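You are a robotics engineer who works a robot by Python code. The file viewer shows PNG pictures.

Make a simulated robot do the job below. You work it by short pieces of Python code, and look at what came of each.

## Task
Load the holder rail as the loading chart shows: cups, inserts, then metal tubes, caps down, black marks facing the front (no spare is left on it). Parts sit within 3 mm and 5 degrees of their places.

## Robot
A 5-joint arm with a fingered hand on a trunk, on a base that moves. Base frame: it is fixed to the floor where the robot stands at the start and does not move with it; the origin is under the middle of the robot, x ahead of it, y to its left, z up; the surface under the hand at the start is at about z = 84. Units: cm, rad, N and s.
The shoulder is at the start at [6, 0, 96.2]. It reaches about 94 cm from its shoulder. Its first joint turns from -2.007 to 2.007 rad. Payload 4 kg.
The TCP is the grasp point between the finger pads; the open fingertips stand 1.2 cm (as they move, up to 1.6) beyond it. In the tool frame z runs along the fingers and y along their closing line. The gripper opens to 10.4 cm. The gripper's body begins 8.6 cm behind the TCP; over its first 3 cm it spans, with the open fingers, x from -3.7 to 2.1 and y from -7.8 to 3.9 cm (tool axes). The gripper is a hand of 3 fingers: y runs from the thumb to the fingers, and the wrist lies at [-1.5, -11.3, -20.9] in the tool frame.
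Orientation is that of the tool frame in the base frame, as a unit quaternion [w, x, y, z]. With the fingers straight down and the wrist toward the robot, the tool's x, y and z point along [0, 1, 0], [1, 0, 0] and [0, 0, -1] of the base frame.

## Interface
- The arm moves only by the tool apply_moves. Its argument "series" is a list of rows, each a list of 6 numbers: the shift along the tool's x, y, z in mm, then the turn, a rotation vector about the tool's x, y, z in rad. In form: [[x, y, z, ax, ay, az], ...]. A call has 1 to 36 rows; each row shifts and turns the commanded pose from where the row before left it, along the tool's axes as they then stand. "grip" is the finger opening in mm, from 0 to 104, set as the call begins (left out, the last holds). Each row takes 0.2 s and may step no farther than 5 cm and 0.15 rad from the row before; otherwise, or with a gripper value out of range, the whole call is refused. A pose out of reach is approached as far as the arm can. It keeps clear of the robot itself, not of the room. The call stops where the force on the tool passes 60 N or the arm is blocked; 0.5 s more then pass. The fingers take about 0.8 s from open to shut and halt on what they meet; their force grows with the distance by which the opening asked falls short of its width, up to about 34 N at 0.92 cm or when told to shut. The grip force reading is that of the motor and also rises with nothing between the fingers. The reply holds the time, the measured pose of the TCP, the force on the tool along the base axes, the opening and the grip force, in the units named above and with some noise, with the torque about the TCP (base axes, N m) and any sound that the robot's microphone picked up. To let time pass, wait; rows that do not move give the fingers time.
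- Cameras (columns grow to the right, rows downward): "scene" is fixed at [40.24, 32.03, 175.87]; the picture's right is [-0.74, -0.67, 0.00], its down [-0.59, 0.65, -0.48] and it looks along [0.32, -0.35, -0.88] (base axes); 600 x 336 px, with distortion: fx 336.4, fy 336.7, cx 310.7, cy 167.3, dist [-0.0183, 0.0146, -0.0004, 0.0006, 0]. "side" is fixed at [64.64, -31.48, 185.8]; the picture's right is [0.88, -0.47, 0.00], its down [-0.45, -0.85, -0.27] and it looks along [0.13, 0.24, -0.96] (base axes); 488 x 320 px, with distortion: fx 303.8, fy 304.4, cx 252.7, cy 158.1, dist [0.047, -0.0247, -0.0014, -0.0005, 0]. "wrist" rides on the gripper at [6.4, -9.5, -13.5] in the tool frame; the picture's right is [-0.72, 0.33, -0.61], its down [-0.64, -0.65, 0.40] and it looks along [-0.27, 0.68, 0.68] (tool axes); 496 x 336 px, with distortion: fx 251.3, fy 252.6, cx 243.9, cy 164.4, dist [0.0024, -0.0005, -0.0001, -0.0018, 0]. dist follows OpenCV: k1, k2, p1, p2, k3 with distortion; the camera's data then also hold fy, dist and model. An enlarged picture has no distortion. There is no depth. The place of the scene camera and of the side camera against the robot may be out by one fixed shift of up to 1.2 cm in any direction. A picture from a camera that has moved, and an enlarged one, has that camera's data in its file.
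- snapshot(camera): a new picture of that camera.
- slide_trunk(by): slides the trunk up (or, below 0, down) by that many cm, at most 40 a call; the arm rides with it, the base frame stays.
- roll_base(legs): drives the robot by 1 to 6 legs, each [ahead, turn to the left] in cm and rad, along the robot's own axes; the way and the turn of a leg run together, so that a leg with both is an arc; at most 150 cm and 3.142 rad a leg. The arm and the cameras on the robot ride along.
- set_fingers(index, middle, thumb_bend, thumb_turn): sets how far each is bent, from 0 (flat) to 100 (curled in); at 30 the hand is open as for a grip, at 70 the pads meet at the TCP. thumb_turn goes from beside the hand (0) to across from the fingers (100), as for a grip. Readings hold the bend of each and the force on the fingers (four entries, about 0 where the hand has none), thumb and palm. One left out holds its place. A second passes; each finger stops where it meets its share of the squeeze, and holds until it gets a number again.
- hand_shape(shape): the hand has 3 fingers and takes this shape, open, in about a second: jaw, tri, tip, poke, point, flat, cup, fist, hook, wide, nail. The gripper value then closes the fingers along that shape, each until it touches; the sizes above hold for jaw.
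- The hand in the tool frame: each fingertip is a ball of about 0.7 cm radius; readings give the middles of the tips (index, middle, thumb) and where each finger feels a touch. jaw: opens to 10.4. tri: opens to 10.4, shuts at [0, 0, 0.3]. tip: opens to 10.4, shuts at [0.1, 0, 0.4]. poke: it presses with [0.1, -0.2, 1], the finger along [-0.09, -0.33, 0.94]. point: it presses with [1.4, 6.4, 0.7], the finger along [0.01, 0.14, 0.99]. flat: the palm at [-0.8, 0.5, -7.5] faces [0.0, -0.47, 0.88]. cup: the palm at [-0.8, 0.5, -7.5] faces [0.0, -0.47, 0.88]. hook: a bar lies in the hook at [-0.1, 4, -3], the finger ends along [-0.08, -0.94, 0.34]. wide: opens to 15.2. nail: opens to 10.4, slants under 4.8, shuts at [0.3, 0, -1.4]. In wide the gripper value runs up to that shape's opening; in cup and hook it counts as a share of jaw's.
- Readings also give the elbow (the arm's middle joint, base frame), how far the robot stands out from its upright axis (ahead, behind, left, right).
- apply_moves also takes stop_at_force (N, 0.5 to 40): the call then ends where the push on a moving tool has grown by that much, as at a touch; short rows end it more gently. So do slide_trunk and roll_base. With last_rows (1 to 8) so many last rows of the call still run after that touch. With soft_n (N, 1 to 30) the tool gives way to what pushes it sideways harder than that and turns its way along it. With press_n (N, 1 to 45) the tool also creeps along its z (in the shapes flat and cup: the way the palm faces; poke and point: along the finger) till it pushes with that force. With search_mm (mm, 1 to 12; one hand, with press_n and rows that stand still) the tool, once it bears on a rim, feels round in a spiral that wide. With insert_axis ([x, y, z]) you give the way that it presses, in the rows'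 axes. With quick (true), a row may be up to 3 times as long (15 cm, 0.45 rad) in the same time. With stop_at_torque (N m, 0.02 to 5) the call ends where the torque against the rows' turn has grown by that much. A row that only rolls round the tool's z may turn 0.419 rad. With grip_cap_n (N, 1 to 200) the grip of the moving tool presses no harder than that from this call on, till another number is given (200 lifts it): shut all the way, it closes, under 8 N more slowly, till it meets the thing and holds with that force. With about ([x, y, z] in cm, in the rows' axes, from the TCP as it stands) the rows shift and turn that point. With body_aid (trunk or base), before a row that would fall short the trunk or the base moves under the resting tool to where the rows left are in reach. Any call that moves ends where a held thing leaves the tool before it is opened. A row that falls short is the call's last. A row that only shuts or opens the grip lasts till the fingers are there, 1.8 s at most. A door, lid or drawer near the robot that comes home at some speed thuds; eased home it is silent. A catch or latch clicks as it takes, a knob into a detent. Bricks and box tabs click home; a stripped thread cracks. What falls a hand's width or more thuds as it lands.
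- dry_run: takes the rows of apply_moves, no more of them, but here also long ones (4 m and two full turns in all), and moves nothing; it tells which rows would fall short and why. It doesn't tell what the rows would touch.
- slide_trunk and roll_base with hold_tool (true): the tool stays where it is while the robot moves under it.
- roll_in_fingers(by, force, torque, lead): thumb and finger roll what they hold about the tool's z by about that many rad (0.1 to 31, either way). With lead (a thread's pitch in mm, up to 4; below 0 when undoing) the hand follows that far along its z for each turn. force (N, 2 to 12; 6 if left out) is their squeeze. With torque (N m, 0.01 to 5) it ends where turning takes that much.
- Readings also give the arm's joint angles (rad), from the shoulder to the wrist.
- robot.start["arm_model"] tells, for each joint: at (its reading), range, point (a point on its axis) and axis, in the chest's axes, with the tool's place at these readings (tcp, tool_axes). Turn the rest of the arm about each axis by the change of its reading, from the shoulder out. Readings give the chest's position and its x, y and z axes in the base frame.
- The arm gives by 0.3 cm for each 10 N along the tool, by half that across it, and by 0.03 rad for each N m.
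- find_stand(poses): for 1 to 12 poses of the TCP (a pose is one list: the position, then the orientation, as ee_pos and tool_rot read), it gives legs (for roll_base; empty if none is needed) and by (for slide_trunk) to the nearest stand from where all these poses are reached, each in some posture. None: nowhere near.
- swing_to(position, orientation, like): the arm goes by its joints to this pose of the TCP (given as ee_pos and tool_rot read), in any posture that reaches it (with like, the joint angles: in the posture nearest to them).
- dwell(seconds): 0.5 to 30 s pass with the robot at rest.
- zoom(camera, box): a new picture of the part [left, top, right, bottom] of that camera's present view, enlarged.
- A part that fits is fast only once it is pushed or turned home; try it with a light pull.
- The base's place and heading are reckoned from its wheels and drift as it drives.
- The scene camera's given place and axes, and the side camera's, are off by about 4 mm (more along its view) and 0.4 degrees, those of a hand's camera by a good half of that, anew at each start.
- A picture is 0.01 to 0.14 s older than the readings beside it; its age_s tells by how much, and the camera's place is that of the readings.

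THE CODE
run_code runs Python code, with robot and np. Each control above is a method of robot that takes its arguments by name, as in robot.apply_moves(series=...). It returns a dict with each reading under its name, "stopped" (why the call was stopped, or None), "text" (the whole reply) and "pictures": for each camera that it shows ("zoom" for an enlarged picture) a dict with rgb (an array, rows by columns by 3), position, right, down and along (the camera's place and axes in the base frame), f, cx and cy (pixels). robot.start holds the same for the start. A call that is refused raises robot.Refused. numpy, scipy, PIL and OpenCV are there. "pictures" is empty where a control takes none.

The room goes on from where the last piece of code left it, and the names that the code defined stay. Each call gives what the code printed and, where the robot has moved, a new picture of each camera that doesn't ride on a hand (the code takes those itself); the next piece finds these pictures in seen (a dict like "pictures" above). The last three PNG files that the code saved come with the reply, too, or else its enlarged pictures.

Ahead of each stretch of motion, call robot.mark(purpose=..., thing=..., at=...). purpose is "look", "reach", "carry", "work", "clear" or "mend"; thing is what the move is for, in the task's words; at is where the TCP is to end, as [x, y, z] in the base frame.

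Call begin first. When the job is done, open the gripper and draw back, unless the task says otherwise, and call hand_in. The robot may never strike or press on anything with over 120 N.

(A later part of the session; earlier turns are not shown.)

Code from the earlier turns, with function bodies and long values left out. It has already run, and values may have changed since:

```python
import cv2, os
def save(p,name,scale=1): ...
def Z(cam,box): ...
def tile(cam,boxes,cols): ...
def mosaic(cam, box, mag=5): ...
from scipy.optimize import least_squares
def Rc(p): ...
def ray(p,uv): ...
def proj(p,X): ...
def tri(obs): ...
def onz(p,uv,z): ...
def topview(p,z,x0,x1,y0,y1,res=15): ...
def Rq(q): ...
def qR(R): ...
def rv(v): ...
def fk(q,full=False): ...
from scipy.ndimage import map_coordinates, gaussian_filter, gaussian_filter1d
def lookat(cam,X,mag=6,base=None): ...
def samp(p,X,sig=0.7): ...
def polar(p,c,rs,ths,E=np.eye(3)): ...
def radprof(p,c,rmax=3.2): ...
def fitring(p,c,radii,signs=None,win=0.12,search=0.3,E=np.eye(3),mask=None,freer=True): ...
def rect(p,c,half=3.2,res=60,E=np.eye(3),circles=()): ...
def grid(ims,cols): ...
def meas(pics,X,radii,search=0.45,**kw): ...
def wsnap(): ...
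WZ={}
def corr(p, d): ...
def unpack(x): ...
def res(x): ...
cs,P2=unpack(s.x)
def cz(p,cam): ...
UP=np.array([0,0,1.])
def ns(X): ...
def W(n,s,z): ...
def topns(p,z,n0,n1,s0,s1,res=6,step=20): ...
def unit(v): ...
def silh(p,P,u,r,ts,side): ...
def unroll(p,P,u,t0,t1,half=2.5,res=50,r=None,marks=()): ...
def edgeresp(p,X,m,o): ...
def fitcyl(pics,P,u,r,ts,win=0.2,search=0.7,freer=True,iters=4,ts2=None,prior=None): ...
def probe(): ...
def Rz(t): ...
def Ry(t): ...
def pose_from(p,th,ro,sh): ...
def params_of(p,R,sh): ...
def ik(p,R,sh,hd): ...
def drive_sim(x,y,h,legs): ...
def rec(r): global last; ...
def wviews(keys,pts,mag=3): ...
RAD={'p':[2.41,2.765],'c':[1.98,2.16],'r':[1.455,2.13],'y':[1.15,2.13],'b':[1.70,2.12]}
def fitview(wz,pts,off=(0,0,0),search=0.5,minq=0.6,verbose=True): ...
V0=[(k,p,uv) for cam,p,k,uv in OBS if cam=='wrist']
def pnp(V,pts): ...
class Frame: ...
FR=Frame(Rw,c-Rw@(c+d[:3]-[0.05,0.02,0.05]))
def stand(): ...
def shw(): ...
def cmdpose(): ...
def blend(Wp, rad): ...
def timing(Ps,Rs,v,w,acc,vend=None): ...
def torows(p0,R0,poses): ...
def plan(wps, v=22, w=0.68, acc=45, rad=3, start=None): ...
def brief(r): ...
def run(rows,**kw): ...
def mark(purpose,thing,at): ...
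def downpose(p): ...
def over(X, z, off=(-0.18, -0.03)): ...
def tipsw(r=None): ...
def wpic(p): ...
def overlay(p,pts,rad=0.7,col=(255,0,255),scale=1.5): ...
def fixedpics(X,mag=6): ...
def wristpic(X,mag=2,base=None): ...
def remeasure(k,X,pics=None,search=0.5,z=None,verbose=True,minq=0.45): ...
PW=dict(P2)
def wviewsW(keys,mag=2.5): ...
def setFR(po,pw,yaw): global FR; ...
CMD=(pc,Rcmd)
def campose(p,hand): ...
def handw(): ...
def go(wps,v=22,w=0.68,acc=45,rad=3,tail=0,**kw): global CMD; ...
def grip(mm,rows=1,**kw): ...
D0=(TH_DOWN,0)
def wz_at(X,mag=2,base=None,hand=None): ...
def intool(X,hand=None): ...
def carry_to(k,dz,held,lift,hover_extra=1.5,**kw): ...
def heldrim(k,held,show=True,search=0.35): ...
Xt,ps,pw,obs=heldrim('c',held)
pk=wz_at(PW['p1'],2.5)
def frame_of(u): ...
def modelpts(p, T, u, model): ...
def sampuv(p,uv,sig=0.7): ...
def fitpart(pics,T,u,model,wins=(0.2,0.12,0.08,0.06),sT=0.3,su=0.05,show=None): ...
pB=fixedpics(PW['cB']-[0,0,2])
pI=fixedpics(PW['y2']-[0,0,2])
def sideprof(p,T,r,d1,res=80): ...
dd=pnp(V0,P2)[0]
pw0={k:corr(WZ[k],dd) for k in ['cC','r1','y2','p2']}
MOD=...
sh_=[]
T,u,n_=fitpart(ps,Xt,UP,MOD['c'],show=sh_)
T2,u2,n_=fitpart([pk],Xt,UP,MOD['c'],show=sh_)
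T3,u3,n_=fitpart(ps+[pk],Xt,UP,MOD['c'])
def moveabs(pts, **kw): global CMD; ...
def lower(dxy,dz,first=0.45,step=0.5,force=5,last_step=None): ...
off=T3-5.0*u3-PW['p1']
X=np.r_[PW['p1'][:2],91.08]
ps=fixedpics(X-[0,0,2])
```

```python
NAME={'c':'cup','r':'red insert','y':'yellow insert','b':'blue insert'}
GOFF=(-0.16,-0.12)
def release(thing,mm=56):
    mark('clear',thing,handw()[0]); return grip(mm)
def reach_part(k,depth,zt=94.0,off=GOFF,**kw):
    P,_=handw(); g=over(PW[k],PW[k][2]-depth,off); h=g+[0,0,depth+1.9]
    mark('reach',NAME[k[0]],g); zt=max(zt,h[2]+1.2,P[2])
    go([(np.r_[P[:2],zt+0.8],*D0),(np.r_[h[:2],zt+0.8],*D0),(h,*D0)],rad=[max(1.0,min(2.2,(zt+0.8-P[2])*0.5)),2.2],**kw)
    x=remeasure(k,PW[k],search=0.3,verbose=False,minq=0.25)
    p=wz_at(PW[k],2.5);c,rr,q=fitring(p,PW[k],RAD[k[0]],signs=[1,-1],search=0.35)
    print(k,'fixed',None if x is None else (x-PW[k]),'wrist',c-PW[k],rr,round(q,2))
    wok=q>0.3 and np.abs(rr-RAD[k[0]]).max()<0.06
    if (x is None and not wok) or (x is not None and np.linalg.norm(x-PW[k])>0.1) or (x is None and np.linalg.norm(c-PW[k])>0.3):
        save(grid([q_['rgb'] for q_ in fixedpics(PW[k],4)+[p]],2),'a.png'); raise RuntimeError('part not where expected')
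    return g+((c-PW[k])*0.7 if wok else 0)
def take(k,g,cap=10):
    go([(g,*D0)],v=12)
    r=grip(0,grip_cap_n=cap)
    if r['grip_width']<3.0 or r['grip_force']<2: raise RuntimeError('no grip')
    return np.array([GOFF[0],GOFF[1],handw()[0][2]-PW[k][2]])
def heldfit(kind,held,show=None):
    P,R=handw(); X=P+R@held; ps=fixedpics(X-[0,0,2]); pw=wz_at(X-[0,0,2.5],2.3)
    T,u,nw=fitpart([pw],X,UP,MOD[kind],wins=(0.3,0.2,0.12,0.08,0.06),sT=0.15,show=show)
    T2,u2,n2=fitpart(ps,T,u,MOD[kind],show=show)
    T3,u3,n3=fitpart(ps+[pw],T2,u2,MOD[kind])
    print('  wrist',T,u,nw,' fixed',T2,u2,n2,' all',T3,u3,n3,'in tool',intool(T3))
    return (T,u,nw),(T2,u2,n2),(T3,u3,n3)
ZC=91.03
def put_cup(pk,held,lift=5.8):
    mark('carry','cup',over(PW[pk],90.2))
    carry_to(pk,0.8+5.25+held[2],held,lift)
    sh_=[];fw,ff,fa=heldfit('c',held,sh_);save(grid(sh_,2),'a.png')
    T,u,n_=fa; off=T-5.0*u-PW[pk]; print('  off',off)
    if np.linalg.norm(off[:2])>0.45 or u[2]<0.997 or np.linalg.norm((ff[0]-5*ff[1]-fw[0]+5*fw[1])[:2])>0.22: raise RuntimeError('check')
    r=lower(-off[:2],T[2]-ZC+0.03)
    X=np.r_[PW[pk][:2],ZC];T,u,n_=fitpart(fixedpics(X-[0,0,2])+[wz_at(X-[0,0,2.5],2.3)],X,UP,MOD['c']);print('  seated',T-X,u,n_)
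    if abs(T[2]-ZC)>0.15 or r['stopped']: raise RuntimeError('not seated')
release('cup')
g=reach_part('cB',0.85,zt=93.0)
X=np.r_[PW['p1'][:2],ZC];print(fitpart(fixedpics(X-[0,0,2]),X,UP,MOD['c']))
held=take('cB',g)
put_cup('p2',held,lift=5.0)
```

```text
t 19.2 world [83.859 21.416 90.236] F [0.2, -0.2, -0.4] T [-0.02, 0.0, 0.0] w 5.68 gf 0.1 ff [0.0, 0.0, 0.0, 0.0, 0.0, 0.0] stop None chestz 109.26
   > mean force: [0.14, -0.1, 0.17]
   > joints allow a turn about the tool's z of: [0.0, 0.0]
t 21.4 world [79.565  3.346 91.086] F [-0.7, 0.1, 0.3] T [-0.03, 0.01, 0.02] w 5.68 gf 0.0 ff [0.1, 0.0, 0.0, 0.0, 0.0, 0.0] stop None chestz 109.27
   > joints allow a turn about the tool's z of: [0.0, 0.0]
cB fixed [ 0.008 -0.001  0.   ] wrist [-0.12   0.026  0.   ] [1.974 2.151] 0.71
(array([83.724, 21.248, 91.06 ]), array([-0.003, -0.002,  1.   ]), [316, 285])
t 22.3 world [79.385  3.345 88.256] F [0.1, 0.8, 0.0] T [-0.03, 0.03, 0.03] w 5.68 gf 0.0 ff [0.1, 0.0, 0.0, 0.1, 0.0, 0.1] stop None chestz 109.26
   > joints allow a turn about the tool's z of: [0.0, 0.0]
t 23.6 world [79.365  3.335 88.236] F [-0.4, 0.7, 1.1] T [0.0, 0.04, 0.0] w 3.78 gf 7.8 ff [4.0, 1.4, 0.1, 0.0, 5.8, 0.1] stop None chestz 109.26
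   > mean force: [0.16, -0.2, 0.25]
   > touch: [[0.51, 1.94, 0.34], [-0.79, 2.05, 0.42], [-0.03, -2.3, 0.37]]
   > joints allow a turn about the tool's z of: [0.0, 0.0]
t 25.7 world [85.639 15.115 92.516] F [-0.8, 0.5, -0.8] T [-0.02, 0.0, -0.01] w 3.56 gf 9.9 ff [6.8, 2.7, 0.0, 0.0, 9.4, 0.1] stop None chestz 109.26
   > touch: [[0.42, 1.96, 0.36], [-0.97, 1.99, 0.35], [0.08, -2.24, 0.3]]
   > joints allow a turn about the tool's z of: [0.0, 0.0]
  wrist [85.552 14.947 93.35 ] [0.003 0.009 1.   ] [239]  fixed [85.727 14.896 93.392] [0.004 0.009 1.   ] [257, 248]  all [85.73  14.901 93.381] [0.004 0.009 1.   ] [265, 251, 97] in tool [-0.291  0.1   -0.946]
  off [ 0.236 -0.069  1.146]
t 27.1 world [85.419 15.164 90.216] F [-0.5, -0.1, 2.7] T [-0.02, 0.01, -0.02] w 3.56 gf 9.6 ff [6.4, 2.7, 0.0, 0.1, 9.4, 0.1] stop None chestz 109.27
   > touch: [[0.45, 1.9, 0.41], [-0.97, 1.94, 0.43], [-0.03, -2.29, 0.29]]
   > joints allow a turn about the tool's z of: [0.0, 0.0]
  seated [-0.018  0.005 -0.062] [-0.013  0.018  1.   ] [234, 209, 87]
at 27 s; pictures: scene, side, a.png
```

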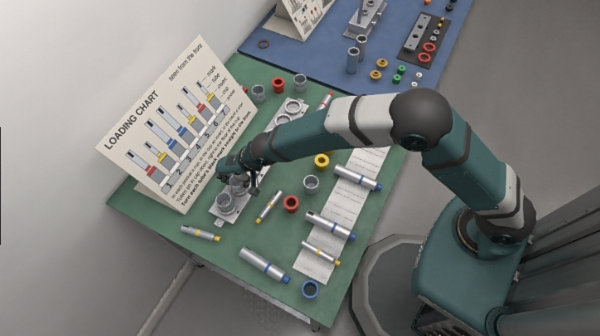

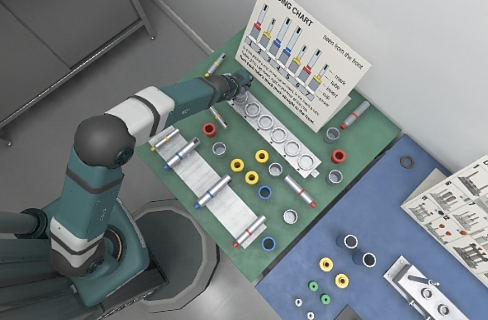

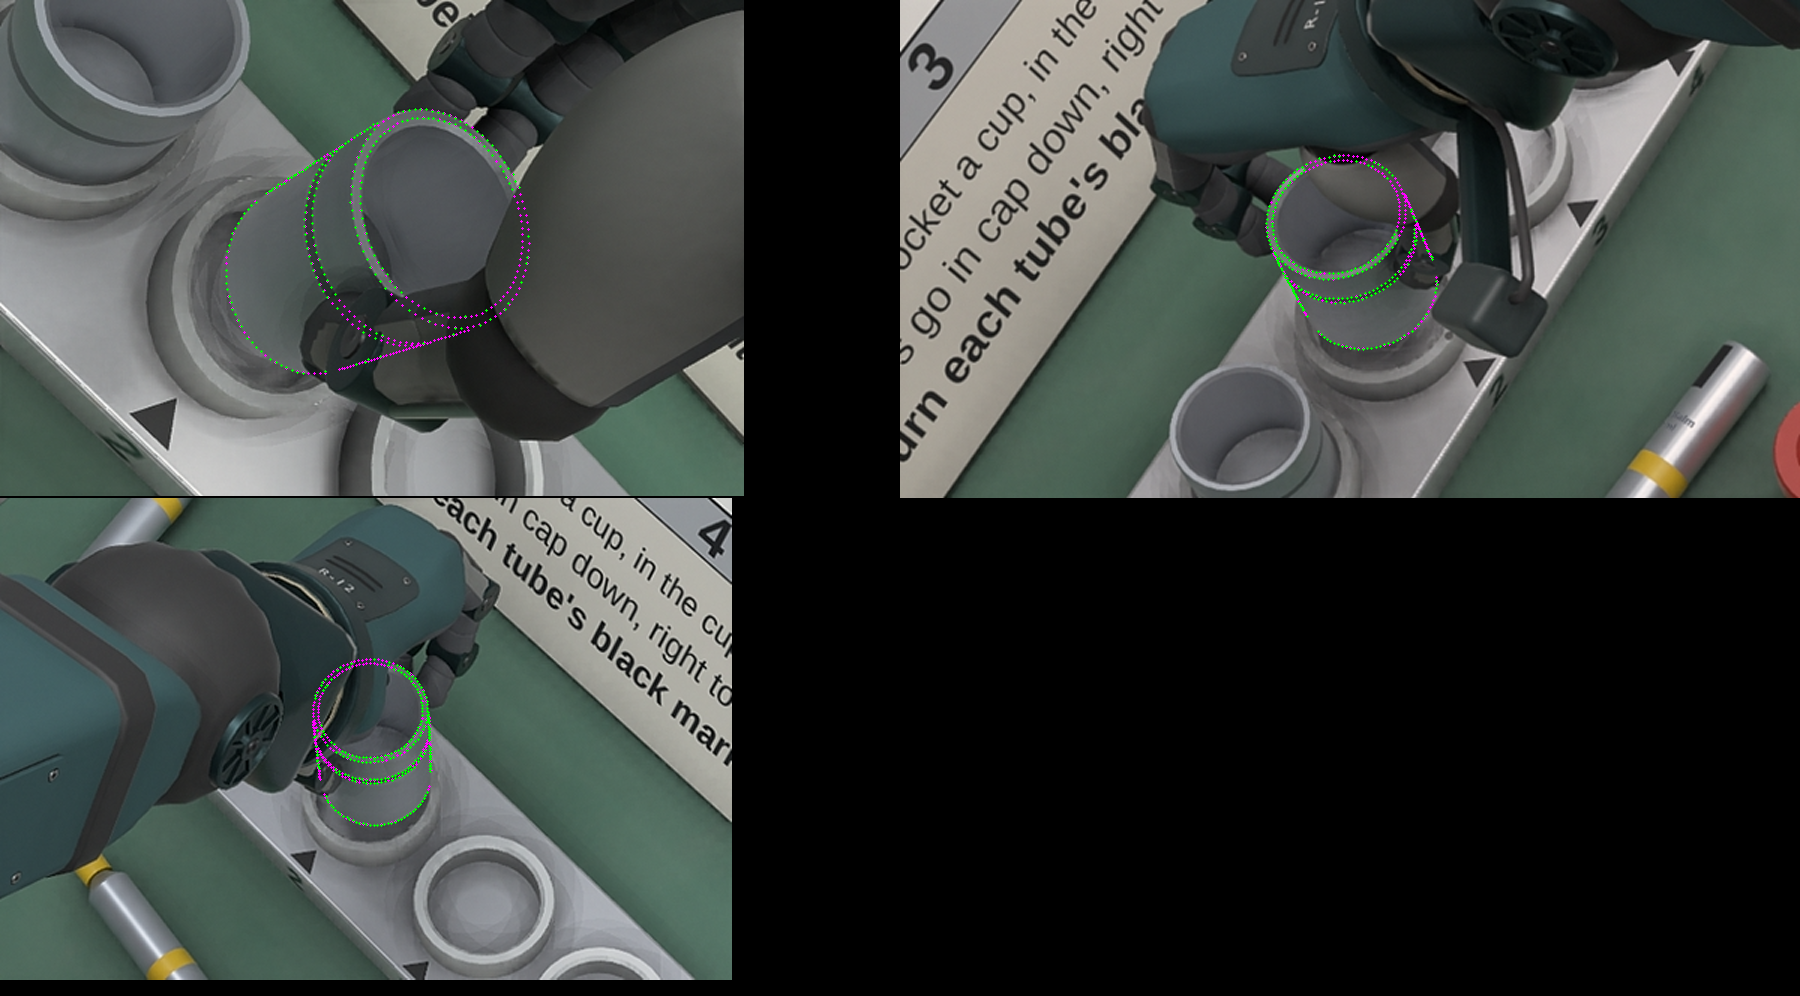

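```python
CAL=[]
def handm():
    return FR.w(last['ee_pos'])+BIAS,FR.R.T@CMD[1]
BIAS=np.zeros(3)
def heldfit(kind,held,show=None):
    P,R=handw(); X=P+R@held; ps=fixedpics(X-[0,0,2]); pw=wz_at(X-[0,0,2.5],2.3)
    T,u,nw=fitpart([pw],X,UP,MOD[kind],wins=(0.3,0.2,0.12,0.08,0.06),sT=0.15,show=show)
    dm=FR.w(last['ee_pos'])-P
    T2,u2,n2=fitpart(ps,T+np.r_[dm[:2]+[0.03,-0.08],0],u,MOD[kind],show=show,sT=0.15)
    print('  wrist',T,u,nw,' fixed',T2,u2,n2,'diff',T2-T,'meas-cmd',dm,'in tool',intool(T))
    CAL.append((T2-T,dm,n2))
    return (T,u,nw),(T2,u2,n2),(T2,unit(u+u2),n2)
for k,pk,lift in (('cC','p3',5.5),('cD','p4',6.4)):
    release('cup')
    g=reach_part(k,0.85,zt=93.0)
    held=take(k,g)
    put_cup(pk,held,lift=lift)
```

```text
t 28.2 world [85.458 15.224 89.966] F [-0.1, 0.9, -0.6] T [0.03, 0.04, 0.0] w 5.56 gf 0.2 ff [0.1, 0.0, 0.1, 0.0, 0.0, 0.0] stop None chestz 109.26
   > mean force: [-0.09, -0.03, 0.68]
   > joints allow a turn about the tool's z of: [0.0, 0.0]
t 30.4 world [70.278  0.681 91.126] F [0.1, -0.2, 0.5] T [-0.03, 0.0, 0.0] w 5.6 gf 0.1 ff [0.0, 0.0, 0.0, 0.0, 0.0, 0.0] stop None chestz 109.27
   > joints allow a turn about the tool's z of: [0.0, 0.0]
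cC fixed [-0.002  0.003  0.   ] wrist [0.021 0.006 0.   ] [1.982 2.157] 0.78
t 31.5 world [70.369  0.541 88.326] F [0.7, 0.0, -0.3] T [-0.02, 0.02, -0.01] w 5.6 gf 0.1 ff [0.0, 0.0, 0.0, 0.0, 0.0, 0.1] stop None chestz 109.26
   > joints allow a turn about the tool's z of: [0.0, 0.0]
t 32.8 world [70.349  0.521 88.296] F [-0.1, -0.9, 0.0] T [0.02, -0.03, -0.03] w 3.63 gf 10.2 ff [5.4, 1.1, 0.0, 0.0, 6.6, 0.1] stop None chestz 109.26
   > mean force: [0.09, 0.16, -0.08]
   > touch: [[0.59, 1.97, 0.37], [-0.93, 1.91, 0.36], [0.12, -2.28, 0.29]]
   > joints allow a turn about the tool's z of: [0.0, 0.0]
t 35.1 world [87.549  8.814 92.456] F [-0.5, 0.4, -0.4] T [-0.01, 0.02, -0.02] w 3.47 gf 10.2 ff [7.1, 3.0, 0.0, 0.0, 9.9, 0.0] stop None chestz 109.27
   > touch: [[0.63, 1.92, 0.31], [-0.99, 1.77, 0.36], [0.11, -2.36, 0.29]]
   > joints allow a turn about the tool's z of: [0.0, 0.0]
  wrist [87.279  8.775 93.409] [0.011 0.    1.   ] [252]  fixed [87.401  8.788 93.34 ] [ 0.012 -0.     1.   ] [261, 201] diff [ 0.122  0.012 -0.069] meas-cmd [0.264 0.084 0.022] in tool [ 0.045  0.009 -0.974]
  off [0.121 0.248 1.106]
t 36.5 world [87.14   8.602 90.116] F [-0.1, -0.5, -0.1] T [-0.03, 0.02, 0.01] w 3.47 gf 9.4 ff [7.1, 2.9, 0.0, 0.1, 9.9, 0.1] stop None chestz 109.27
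   > touch: [[0.55, 1.98, 0.45], [-1.08, 1.81, 0.44], [0.08, -2.31, 0.29]]
   > joints allow a turn about the tool's z of: [0.0, 0.0]
  seated [-0.033  0.018  0.005] [-0.004  0.005  1.   ] [222, 175, 197]
t 37.7 world [87.14   8.582 90.116] F [-1.2, -0.4, 0.0] T [0.0, 0.0, -0.01] w 5.61 gf 0.1 ff [0.0, 0.0, 0.1, 0.0, 0.0, 0.0] stop None chestz 109.26
   > mean force: [-0.07, -0.21, -0.07]
   > joints allow a turn about the tool's z of: [0.0, 0.0]
t 40.2 world [ 83.621 -14.555  91.266] F [0.2, 0.2, 0.3] T [-0.05, 0.0, -0.01] w 5.68 gf 0.1 ff [0.0, 0.0, 0.0, 0.0, 0.0, 0.0] stop None chestz 109.27
   > joints allow a turn about the tool's z of: [0.0, 0.0]
cD fixed [ 0.012 -0.005  0.   ] wrist [-0.142  0.158  0.   ] [1.97  2.145] 0.74
t 41.3 world [ 83.451 -14.526  88.686] F [0.7, 0.1, -0.6] T [-0.03, -0.02, -0.02] w 5.68 gf 0.1 ff [0.0, 0.1, 0.1, 0.0, 0.1, 0.0] stop None chestz 109.27
   > joints allow a turn about the tool's z of: [0.0, 0.0]
t 42.9 world [ 83.481 -14.526  88.656] F [0.7, -0.5, -0.9] T [-0.04, -0.03, -0.02] w 3.74 gf 8.7 ff [3.6, 2.4, 0.0, 0.1, 6.0, 0.0] stop None chestz 109.26
   > mean force: [0.03, -0.24, 0.08]
   > touch: [[0.35, 2.01, 0.42], [-0.78, 2.01, 0.41], [-0.04, -2.21, 0.33]]
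   > joints allow a turn about the tool's z of: [0.0, 0.0]
t 45.2 world [89.1    2.361 92.596] F [1.3, -0.3, -0.4] T [0.02, 0.01, 0.03] w 3.73 gf 10.0 ff [5.5, 2.7, 0.0, 0.0, 8.1, 0.0] stop None chestz 109.26
   > touch: [[0.39, 1.94, 0.47], [-0.74, 2.0, 0.4], [0.1, -2.18, 0.28]]
   > joints allow a turn about the tool's z of: [0.0, 0.0]
  wrist [89.136  2.151 93.168] [ 0.016 -0.006  1.   ] [241]  fixed [89.214  2.041 93.166] [ 0.013 -0.006  1.   ] [262, 218] diff [ 0.079 -0.11  -0.002] meas-cmd [0.043 0.032 0.162] in tool [-0.192  0.036 -0.734]
  off [ 0.166 -0.076  0.932]
t 46.6 world [88.879  2.54  90.376] F [-0.6, -0.1, -0.7] T [0.0, -0.01, -0.01] w 3.73 gf 10.4 ff [5.4, 3.0, 0.0, 0.0, 8.4, 0.0] stop None chestz 109.27
   > touch: [[0.42, 1.95, 0.38], [-0.77, 2.02, 0.4], [0.1, -2.17, 0.28]]
   > joints allow a turn about the tool's z of: [0.0, 0.0]
  seated [0.057 0.11  0.044] [-0.009  0.023  1.   ] [206, 164, 123]
at 47 s; pictures: scene, side, a.png
```

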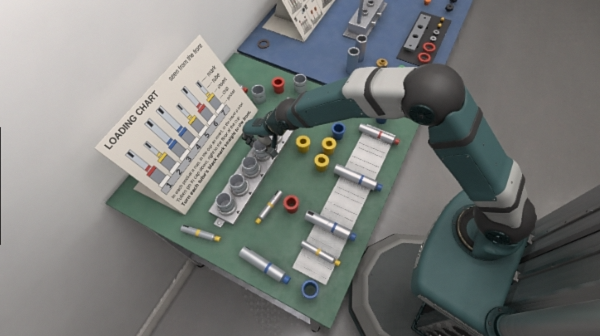

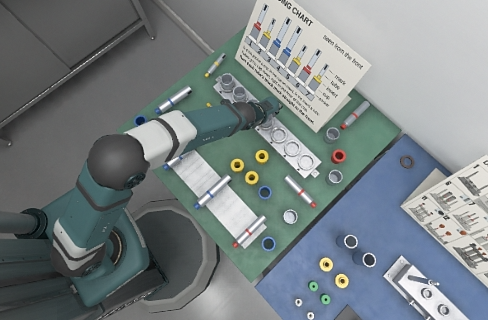

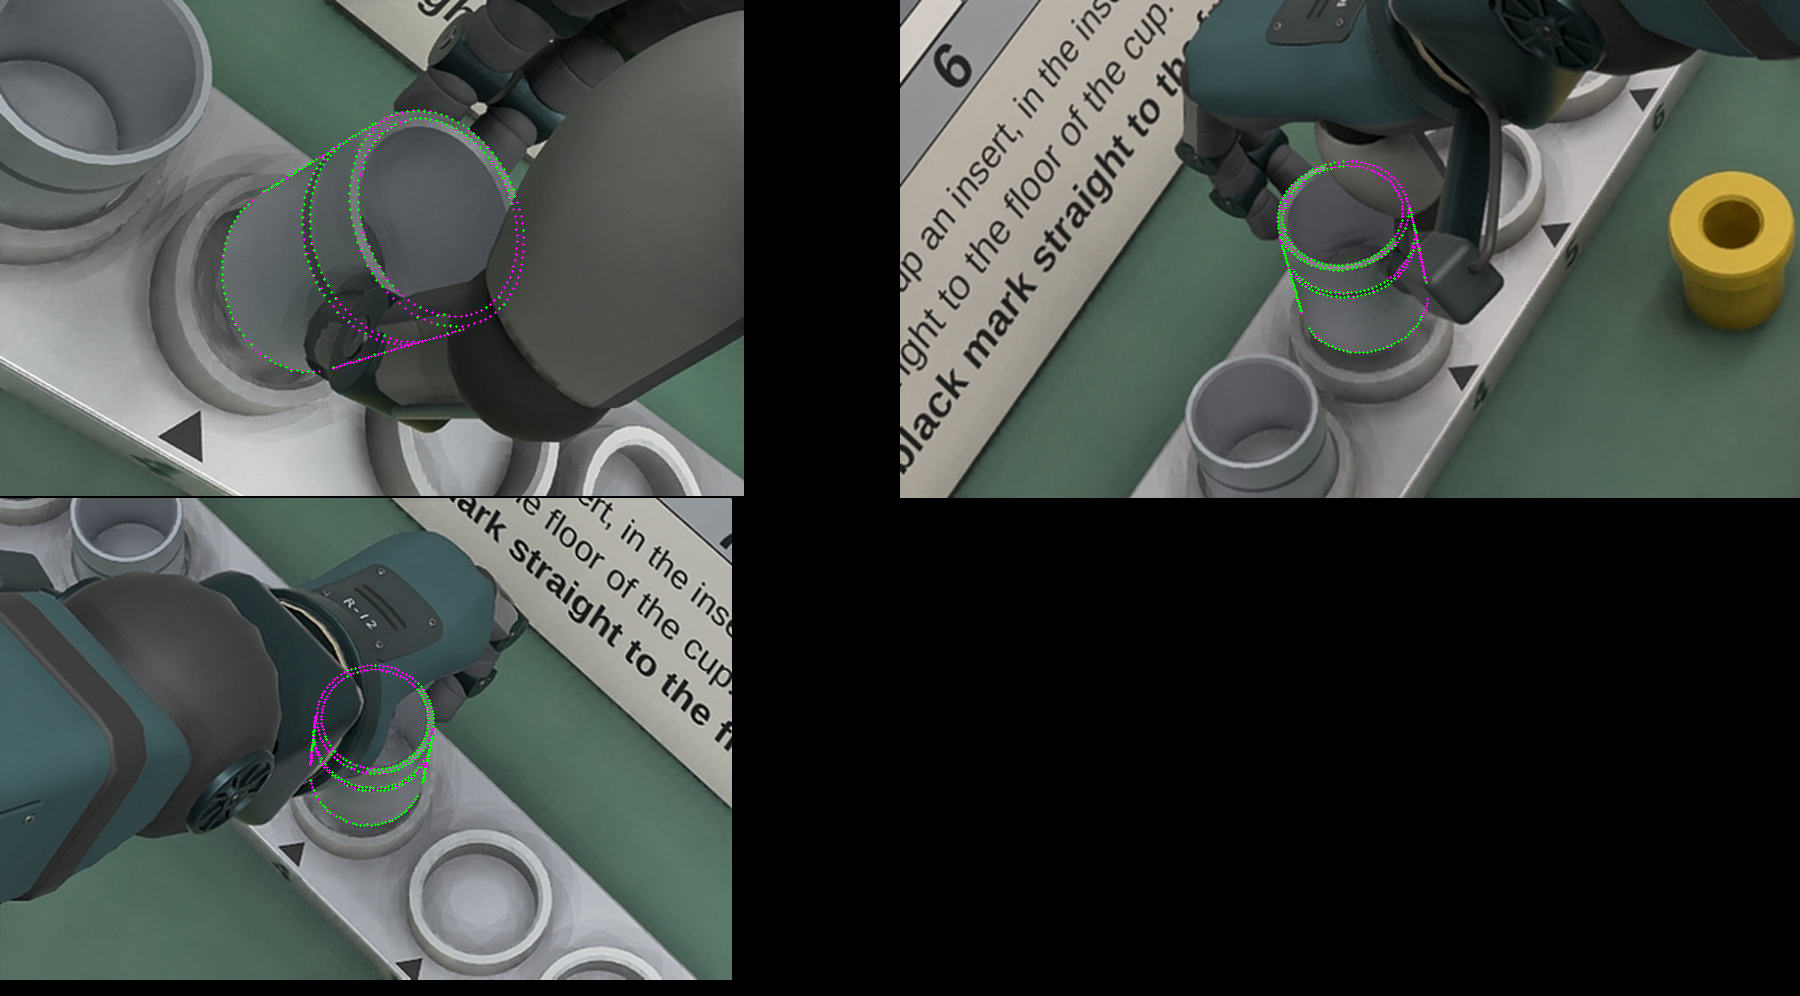

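```python
print(cmdpose()[0]-CMD[0])
for k,pk,lift in (('cE','p5',6.0),('cG','p7',5.0)):
    release('cup')
    g=reach_part(k,0.85,zt=93.0)
    held=take(k,g)
    put_cup(pk,held,lift=lift)
```

```text
[0.083 0.051 0.058]
t 47.7 world [88.879  2.58  90.416] F [0.4, -0.5, -0.6] T [-0.01, -0.01, 0.03] w 5.49 gf 0.0 ff [0.0, 0.0, 0.0, 0.1, 0.1, 0.0] stop None chestz 109.26
   > mean force: [-0.13, -0.11, -0.01]
   > joints allow a turn about the tool's z of: [0.0, 0.0]
t 50.7 world [ 80.167 -30.382  90.956] F [0.8, -0.2, -0.8] T [0.01, -0.02, -0.02] w 5.49 gf 0.1 ff [0.0, 0.0, 0.1, 0.0, 0.0, 0.0] stop None chestz 109.26
   > joints allow a turn about the tool's z of: [0.0, 0.0]
cE fixed [ 0.003 -0.002  0.   ] wrist [0.031 0.109 0.   ] [1.981 2.158] 0.81
t 51.8 world [ 80.407 -30.291  88.456] F [-0.5, -0.4, -0.3] T [0.04, 0.01, 0.0] w 5.49 gf 0.0 ff [0.1, 0.0, 0.1, 0.0, 0.0, 0.0] stop None chestz 109.27
   > joints allow a turn about the tool's z of: [0.0, 0.0]
t 53.2 world [ 80.457 -30.281  88.436] F [0.0, 1.4, -0.4] T [0.01, -0.01, 0.0] w 3.73 gf 10.4 ff [5.4, 3.6, 0.1, 0.0, 9.0, 0.0] stop None chestz 109.26
   > mean force: [-0.05, 0.09, 0.02]
   > touch: [[0.35, 2.02, 0.42], [-1.09, 2.0, 0.35], [0.02, -2.1, 0.28]]
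   > joints allow a turn about the tool's z of: [0.0, 0.0]
t 55.8 world [90.98  -3.94  92.406] F [-0.2, -0.4, -0.5] T [0.03, 0.0, 0.01] w 3.57 gf 10.4 ff [5.3, 4.0, 0.0, 0.0, 9.2, 0.0] stop None chestz 109.27
   > touch: [[0.51, 1.85, 0.41], [-1.0, 1.98, 0.4], [-0.11, -2.24, 0.32]]
   > joints allow a turn about the tool's z of: [0.0, 0.0]
  wrist [90.886 -4.294 93.247] [ 0.008 -0.014  1.   ] [242]  fixed [90.99  -4.225 93.19 ] [ 0.01  -0.017  1.   ] [246, 188] diff [ 0.103  0.069 -0.057] meas-cmd [ 0.157  0.133 -0.028] in tool [-0.227  0.035 -0.812]
  off [0.222 0.099 0.956]
t 57.2 world [90.731 -4.011 90.236] F [0.6, -0.6, -1.1] T [-0.01, -0.01, 0.0] w 3.57 gf 9.9 ff [5.3, 4.0, 0.0, 0.0, 9.2, 0.1] stop None chestz 109.26
   > touch: [[0.5, 1.93, 0.37], [-0.97, 2.03, 0.42], [-0.03, -2.27, 0.32]]
   > joints allow a turn about the tool's z of: [0.0, 0.0]
  seated [ 0.003 -0.101  0.119] [-0.017 -0.036  0.999] [205, 132, 105]
t 58.4 world [90.741 -4.001 90.236] F [0.1, 0.3, 0.8] T [0.0, -0.02, -0.01] w 5.61 gf 0.1 ff [0.1, 0.0, 0.0, 0.1, 0.0, 0.1] stop None chestz 109.26
   > mean force: [0.16, -0.12, -0.4]
   > joints allow a turn about the tool's z of: [0.0, 0.0]
t 60.9 world [ 99.857 -26.147  91.186] F [0.7, 0.5, 0.1] T [0.03, -0.01, -0.02] w 5.61 gf 0.1 ff [0.0, 0.0, 0.0, 0.0, 0.1, 0.0] stop None chestz 109.26
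   > joints allow a turn about the tool's z of: [0.0, 0.0]
cG fixed [ 0.007 -0.003  0.   ] wrist [-0.225  0.208  0.   ] [1.981 2.159] 0.75
t 62.0 world [ 99.596 -25.899  88.286] F [0.0, 0.9, 0.5] T [-0.03, 0.01, -0.01] w 5.61 gf 0.0 ff [0.0, 0.0, 0.1, 0.1, 0.0, 0.1] stop None chestz 109.27
   > joints allow a turn about the tool's z of: [0.0, 0.0]
t 63.4 world [ 99.695 -25.808  88.266] F [0.2, 1.3, 0.0] T [0.03, -0.03, 0.01] w 3.71 gf 9.5 ff [5.5, 3.8, 0.0, 0.0, 9.0, 0.0] stop None chestz 109.26
   > mean force: [-0.01, 0.03, 0.19]
   > touch: [[0.47, 1.9, 0.45], [-1.08, 1.95, 0.41], [-0.13, -2.18, 0.27]]
   > joints allow a turn about the tool's z of: [0.0, 0.0]
t 65.3 world [ 94.483 -16.873  92.526] F [-0.6, -0.2, -1.5] T [0.0, 0.02, 0.01] w 3.65 gf 9.8 ff [5.5, 4.2, 0.0, 0.0, 9.7, 0.1] stop None chestz 109.27
   > touch: [[0.47, 1.99, 0.4], [-1.03, 2.01, 0.4], [-0.14, -2.22, 0.33]]
   > joints allow a turn about the tool's z of: [0.0, 0.0]
  wrist [ 94.633 -17.223  92.98 ] [ 0.018 -0.019  1.   ] [213]  fixed [ 94.557 -17.287  93.277] [-0.023 -0.022  0.999] [165, 111] diff [-0.076 -0.065  0.297] meas-cmd [0.114 0.005 0.092] in tool [-0.324  0.289 -0.545]
  off [ 0.333 -0.156  1.043]
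t 66.8 world [ 94.181 -16.635  90.286] F [-0.3, 0.3, 0.4] T [0.01, -0.01, 0.02] w 3.65 gf 9.7 ff [5.4, 4.4, 0.0, 0.0, 9.8, 0.0] stop None chestz 109.26
   > touch: [[0.47, 1.99, 0.34], [-0.99, 2.01, 0.34], [-0.19, -2.23, 0.26]]
   > joints allow a turn about the tool's z of: [0.0, 0.0]
  seated [0.041 0.019 0.062] [-0.003 -0.001  1.   ] [243, 100, 144]
at 67 s; pictures: scene, side, a.png
```

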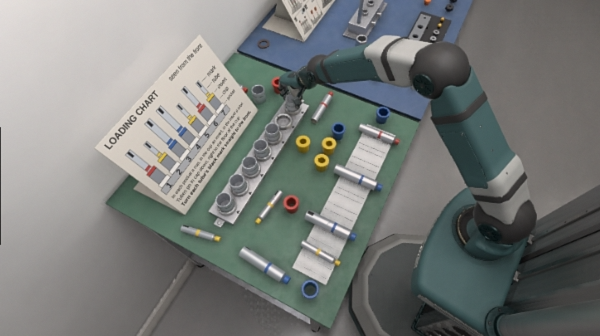

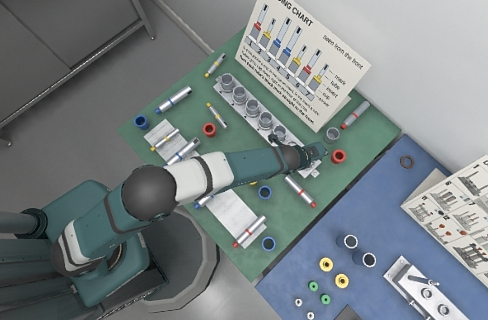

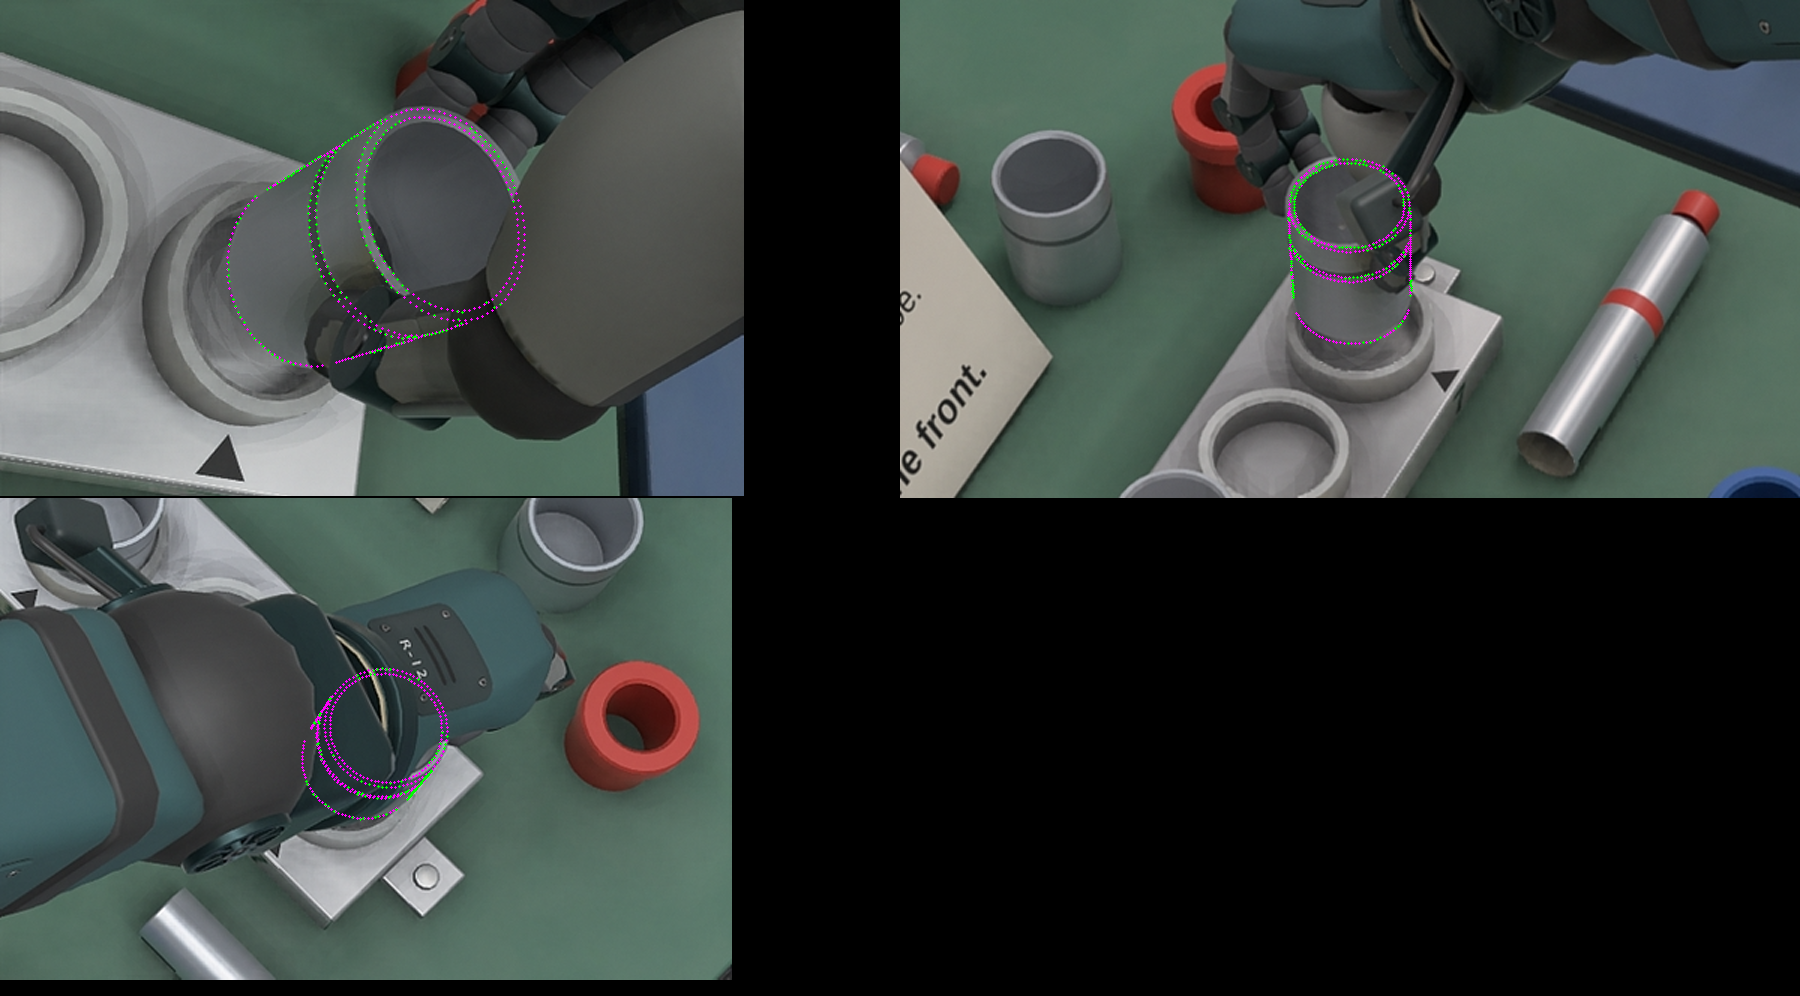

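```python
def fitbest(pics,T,u,model,starts,show=None,**kw):
    best=None
    for s_ in starts:
        try: o=fitpart(pics,T+s_,u,model,**kw)
        except Exception: continue
        if best is None or sum(o[2])>sum(best[2]): best=o
    if show is not None: fitpart(pics,best[0],best[1],model,wins=(0.06,),show=show)
    return best
def wristfix(keys,hand=None,verbose=True,mag=2.5):
    # shift of the wrist camera (true - assumed) from known rims
    hand=hand or handw(); V=[];dm=FR.w(last['ee_pos'])-hand[0]-np.array([0.03,0.06,0.03]); base=campose(robot.start['pictures']['wrist'],hand)
    for k in keys:
        u_,v_=proj(base,PW[k]); dist=(PW[k]-base['position'])@base['along']
        if not(dist>5 and 0<u_<496 and 0<v_<336): continue
        p=corr(wz_at(PW[k],float(np.clip(dist/7,1.5,5)),hand=hand),np.r_[dm,0,0,0])
        try: c,rr,q=fitring(p,PW[k],RAD[KIND.get(k,k[0])],signs=[1,-1],search=0.25,freer=False)
        except Exception: continue
        if verbose: print('   ring',k,(c-PW[k])[:2],round(q,2))
        if q>0.3: V.append((k,p,proj(p,c),q))
    def f(x):
        return np.concatenate([(proj(corr(p,np.r_[x,0,0,0]),PW[k])-uv)/p['f']*np.linalg.norm(PW[k]-p['position'])/(0.02/q) for k,p,uv,q in V]+[x/0.08])
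    x=least_squares(f,np.zeros(3),loss='soft_l1').x
    return dm+x,len(V)
KIND={}
def heldfit(kind,held,keys,show=None):
    P,R=handw(); d,nv=wristfix(keys); X=P+R@held+d
    pw=corr(wz_at(X-[0,0,2.5],2.3),np.r_[d,0,0,0]); ps=fixedpics(X-[0,0,2])
    c,rr,q=fitring(pw,X,RAD[kind],signs=[1,-1],search=0.35,freer=False); e=unit(c-pw['position'])
    T,u,nw=fitbest([pw],c,UP,MOD[kind],[e*t for t in(0,-0.12,0.12)],wins=(0.15,0.1,0.07,0.05),sT=0.1)
    T2,u2,n2=fitpart(ps,T,u,MOD[kind],wins=(0.1,0.07,0.05),sT=0.1)
    use=[pw]+[p for p,n in zip(ps,n2) if n>150]
    T3,u3,n3=fitpart(use,T,u,MOD[kind],wins=(0.1,0.07,0.05),sT=0.1,show=show)
    print('  camshift',d,nv,'ring',c,round(q,2),'\n  wrist',T,u,nw,' fixed',T2,u2,n2,' all',T3,u3,n3,'in tool',intool(T-d))
    return (T,u,nw),(T2,u2,n2),(T3,u3,n3)
def seatcup(i):
    X=np.r_[PW['p%d'%i][:2],ZC+0.03];ps=fixedpics(X-[0,0,2]); c=remeasure('c',X,ps,search=0.2,verbose=False)
    if c is None: print('cup',i,'hidden');return
    T,u,n_=fitpart(ps,c,UP,MOD['c'],wins=(0.1,0.07,0.05));PW['c%d'%i]=c;print('cup',i,c-X,T-X,u,n_)
def put_cup(pk,held,keys,lift=5.8):
    mark('carry','cup',over(PW[pk],90.2))
    carry_to(pk,0.8+5.25+held[2],held,lift)
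    sh_=[];fw,ff,fa=heldfit('c',held,keys,sh_);save(grid(sh_,2),'a.png')
    T,u,n_=fa; off=T-5.0*u-PW[pk]; print('  off',off)
    if np.linalg.norm(off[:2])>0.45 or u[2]<0.997: raise RuntimeError('check')
    r=lower(-off[:2],T[2]-ZC+0.03)
    X=np.r_[PW[pk][:2],ZC];T,u,n_=fitpart(fixedpics(X-[0,0,2])[:1],X,UP,MOD['c'],sT=0.1);print('  seated',T-X,u,n_)
    if abs(T[2]-ZC)>0.2 or r['stopped']: raise RuntimeError('not seated')
release('cup');CMD=cmdpose()
g=reach_part('cF',0.85,zt=93.0)
for i in (1,2,3,4,5,7): seatcup(i)
held=take('cF',g)
put_cup('p6',held,['p6','c5','c4','c3'],lift=7.6)
```

```text
t 67.9 world [ 94.161 -16.595  90.306] F [-0.7, 0.0, -0.2] T [0.0, -0.03, 0.0] w 5.44 gf 0.1 ff [0.0, 0.0, 0.0, 0.0, 0.0, 0.1] stop None chestz 109.26
   > mean force: [-0.07, -0.04, -0.26]
   > joints allow a turn about the tool's z of: [0.0, 0.0]
t 69.9 world [106.794 -12.934  91.266] F [0.2, -1.1, -0.6] T [0.03, -0.01, -0.02] w 5.45 gf 0.0 ff [0.1, 0.0, 0.0, 0.0, 0.0, 0.0] stop None chestz 109.26
   > joints allow a turn about the tool's z of: [0.0, 0.0]
cF fixed [ 0.002 -0.009  0.   ] wrist [-0.102  0.153  0.   ] [1.966 2.141] 0.72
cup 1 [ 0.003 -0.065  0.   ] [ 0.005 -0.065 -0.002] [-0.     0.003  1.   ] [336, 321]
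cup 2 [-0.05  -0.012  0.   ] [-0.038 -0.006 -0.031] [0.006 0.002 1.   ] [314, 306]
cup 3 [-0.099 -0.007  0.   ] [-0.095 -0.004 -0.013] [0.006 0.001 1.   ] [337, 315]
cup 4 [0.021 0.058 0.   ] [ 0.025  0.061 -0.012] [ 0.006 -0.002  1.   ] [343, 283]
cup 5 [ 0.012 -0.083  0.   ] [ 0.019 -0.087 -0.016] [ 0.004 -0.004  1.   ] [338, 47]
cup 7 [-0.014  0.062  0.   ] [-0.012  0.066 -0.002] [0.006 0.001 1.   ] [344, 283]
t 70.9 world [106.893 -12.693  88.336] F [0.0, 0.4, 0.7] T [0.01, 0.03, -0.02] w 5.45 gf 0.0 ff [0.0, 0.0, 0.0, 0.0, 0.0, 0.0] stop None chestz 109.27
   > joints allow a turn about the tool's z of: [0.0, 0.0]
t 72.2 world [106.873 -12.694  88.356] F [-0.5, 0.4, 0.7] T [0.01, -0.03, 0.0] w 3.66 gf 7.1 ff [3.3, 3.1, 0.0, 0.1, 6.8, 0.0] stop None chestz 109.26
   > mean force: [0.11, -0.17, 0.01]
   > touch: [[0.44, 1.9, 0.41], [-1.16, 1.99, 0.44], [-0.01, -2.24, 0.36]]
   > joints allow a turn about the tool's z of: [0.0, 0.0]
t 74.4 world [ 92.472 -10.533  92.326] F [0.6, 0.2, -0.6] T [-0.01, 0.01, -0.04] w 3.49 gf 9.9 ff [4.7, 4.3, 0.0, 0.0, 9.2, 0.1] stop None chestz 109.27
   > touch: [[0.41, 1.84, 0.49], [-1.17, 1.98, 0.37], [0.07, -2.15, 0.21]]
   > joints allow a turn about the tool's z of: [0.0, 0.0]
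   ring p6 [-0.075  0.018] 0.54
   ring c5 [-0.09   0.023] 1.0
   ring c4 [-0.087  0.017] 0.56
  camshift [-0.071 -0.136 -0.127] 3 ring [ 92.57  -10.97   93.158] 0.4 
  wrist [ 92.598 -10.964  93.126] [ 0.012 -0.001  1.   ] [237]  fixed [ 92.602 -10.957  93.117] [0.009 0.001 1.   ] [250, 164]  all [ 92.599 -10.959  93.123] [ 0.011 -0.     1.   ] [242, 253, 160] in tool [-0.351  0.067 -0.819]
  off [ 0.068 -0.318  0.889]
t 75.8 world [ 92.47  -10.143  90.166] F [0.4, 0.0, -0.3] T [0.04, 0.04, -0.03] w 3.47 gf 9.8 ff [4.7, 4.5, 0.0, 0.0, 9.1, 0.0] stop None chestz 109.27
   > touch: [[0.33, 1.92, 0.38], [-1.12, 1.93, 0.42], [-0.01, -2.16, 0.22]]
   > joints allow a turn about the tool's z of: [0.0, 0.0]
  seated [0.052 0.084 0.112] [0.021 0.002 1.   ] [226]
at 76 s; pictures: scene, side, a.png
```

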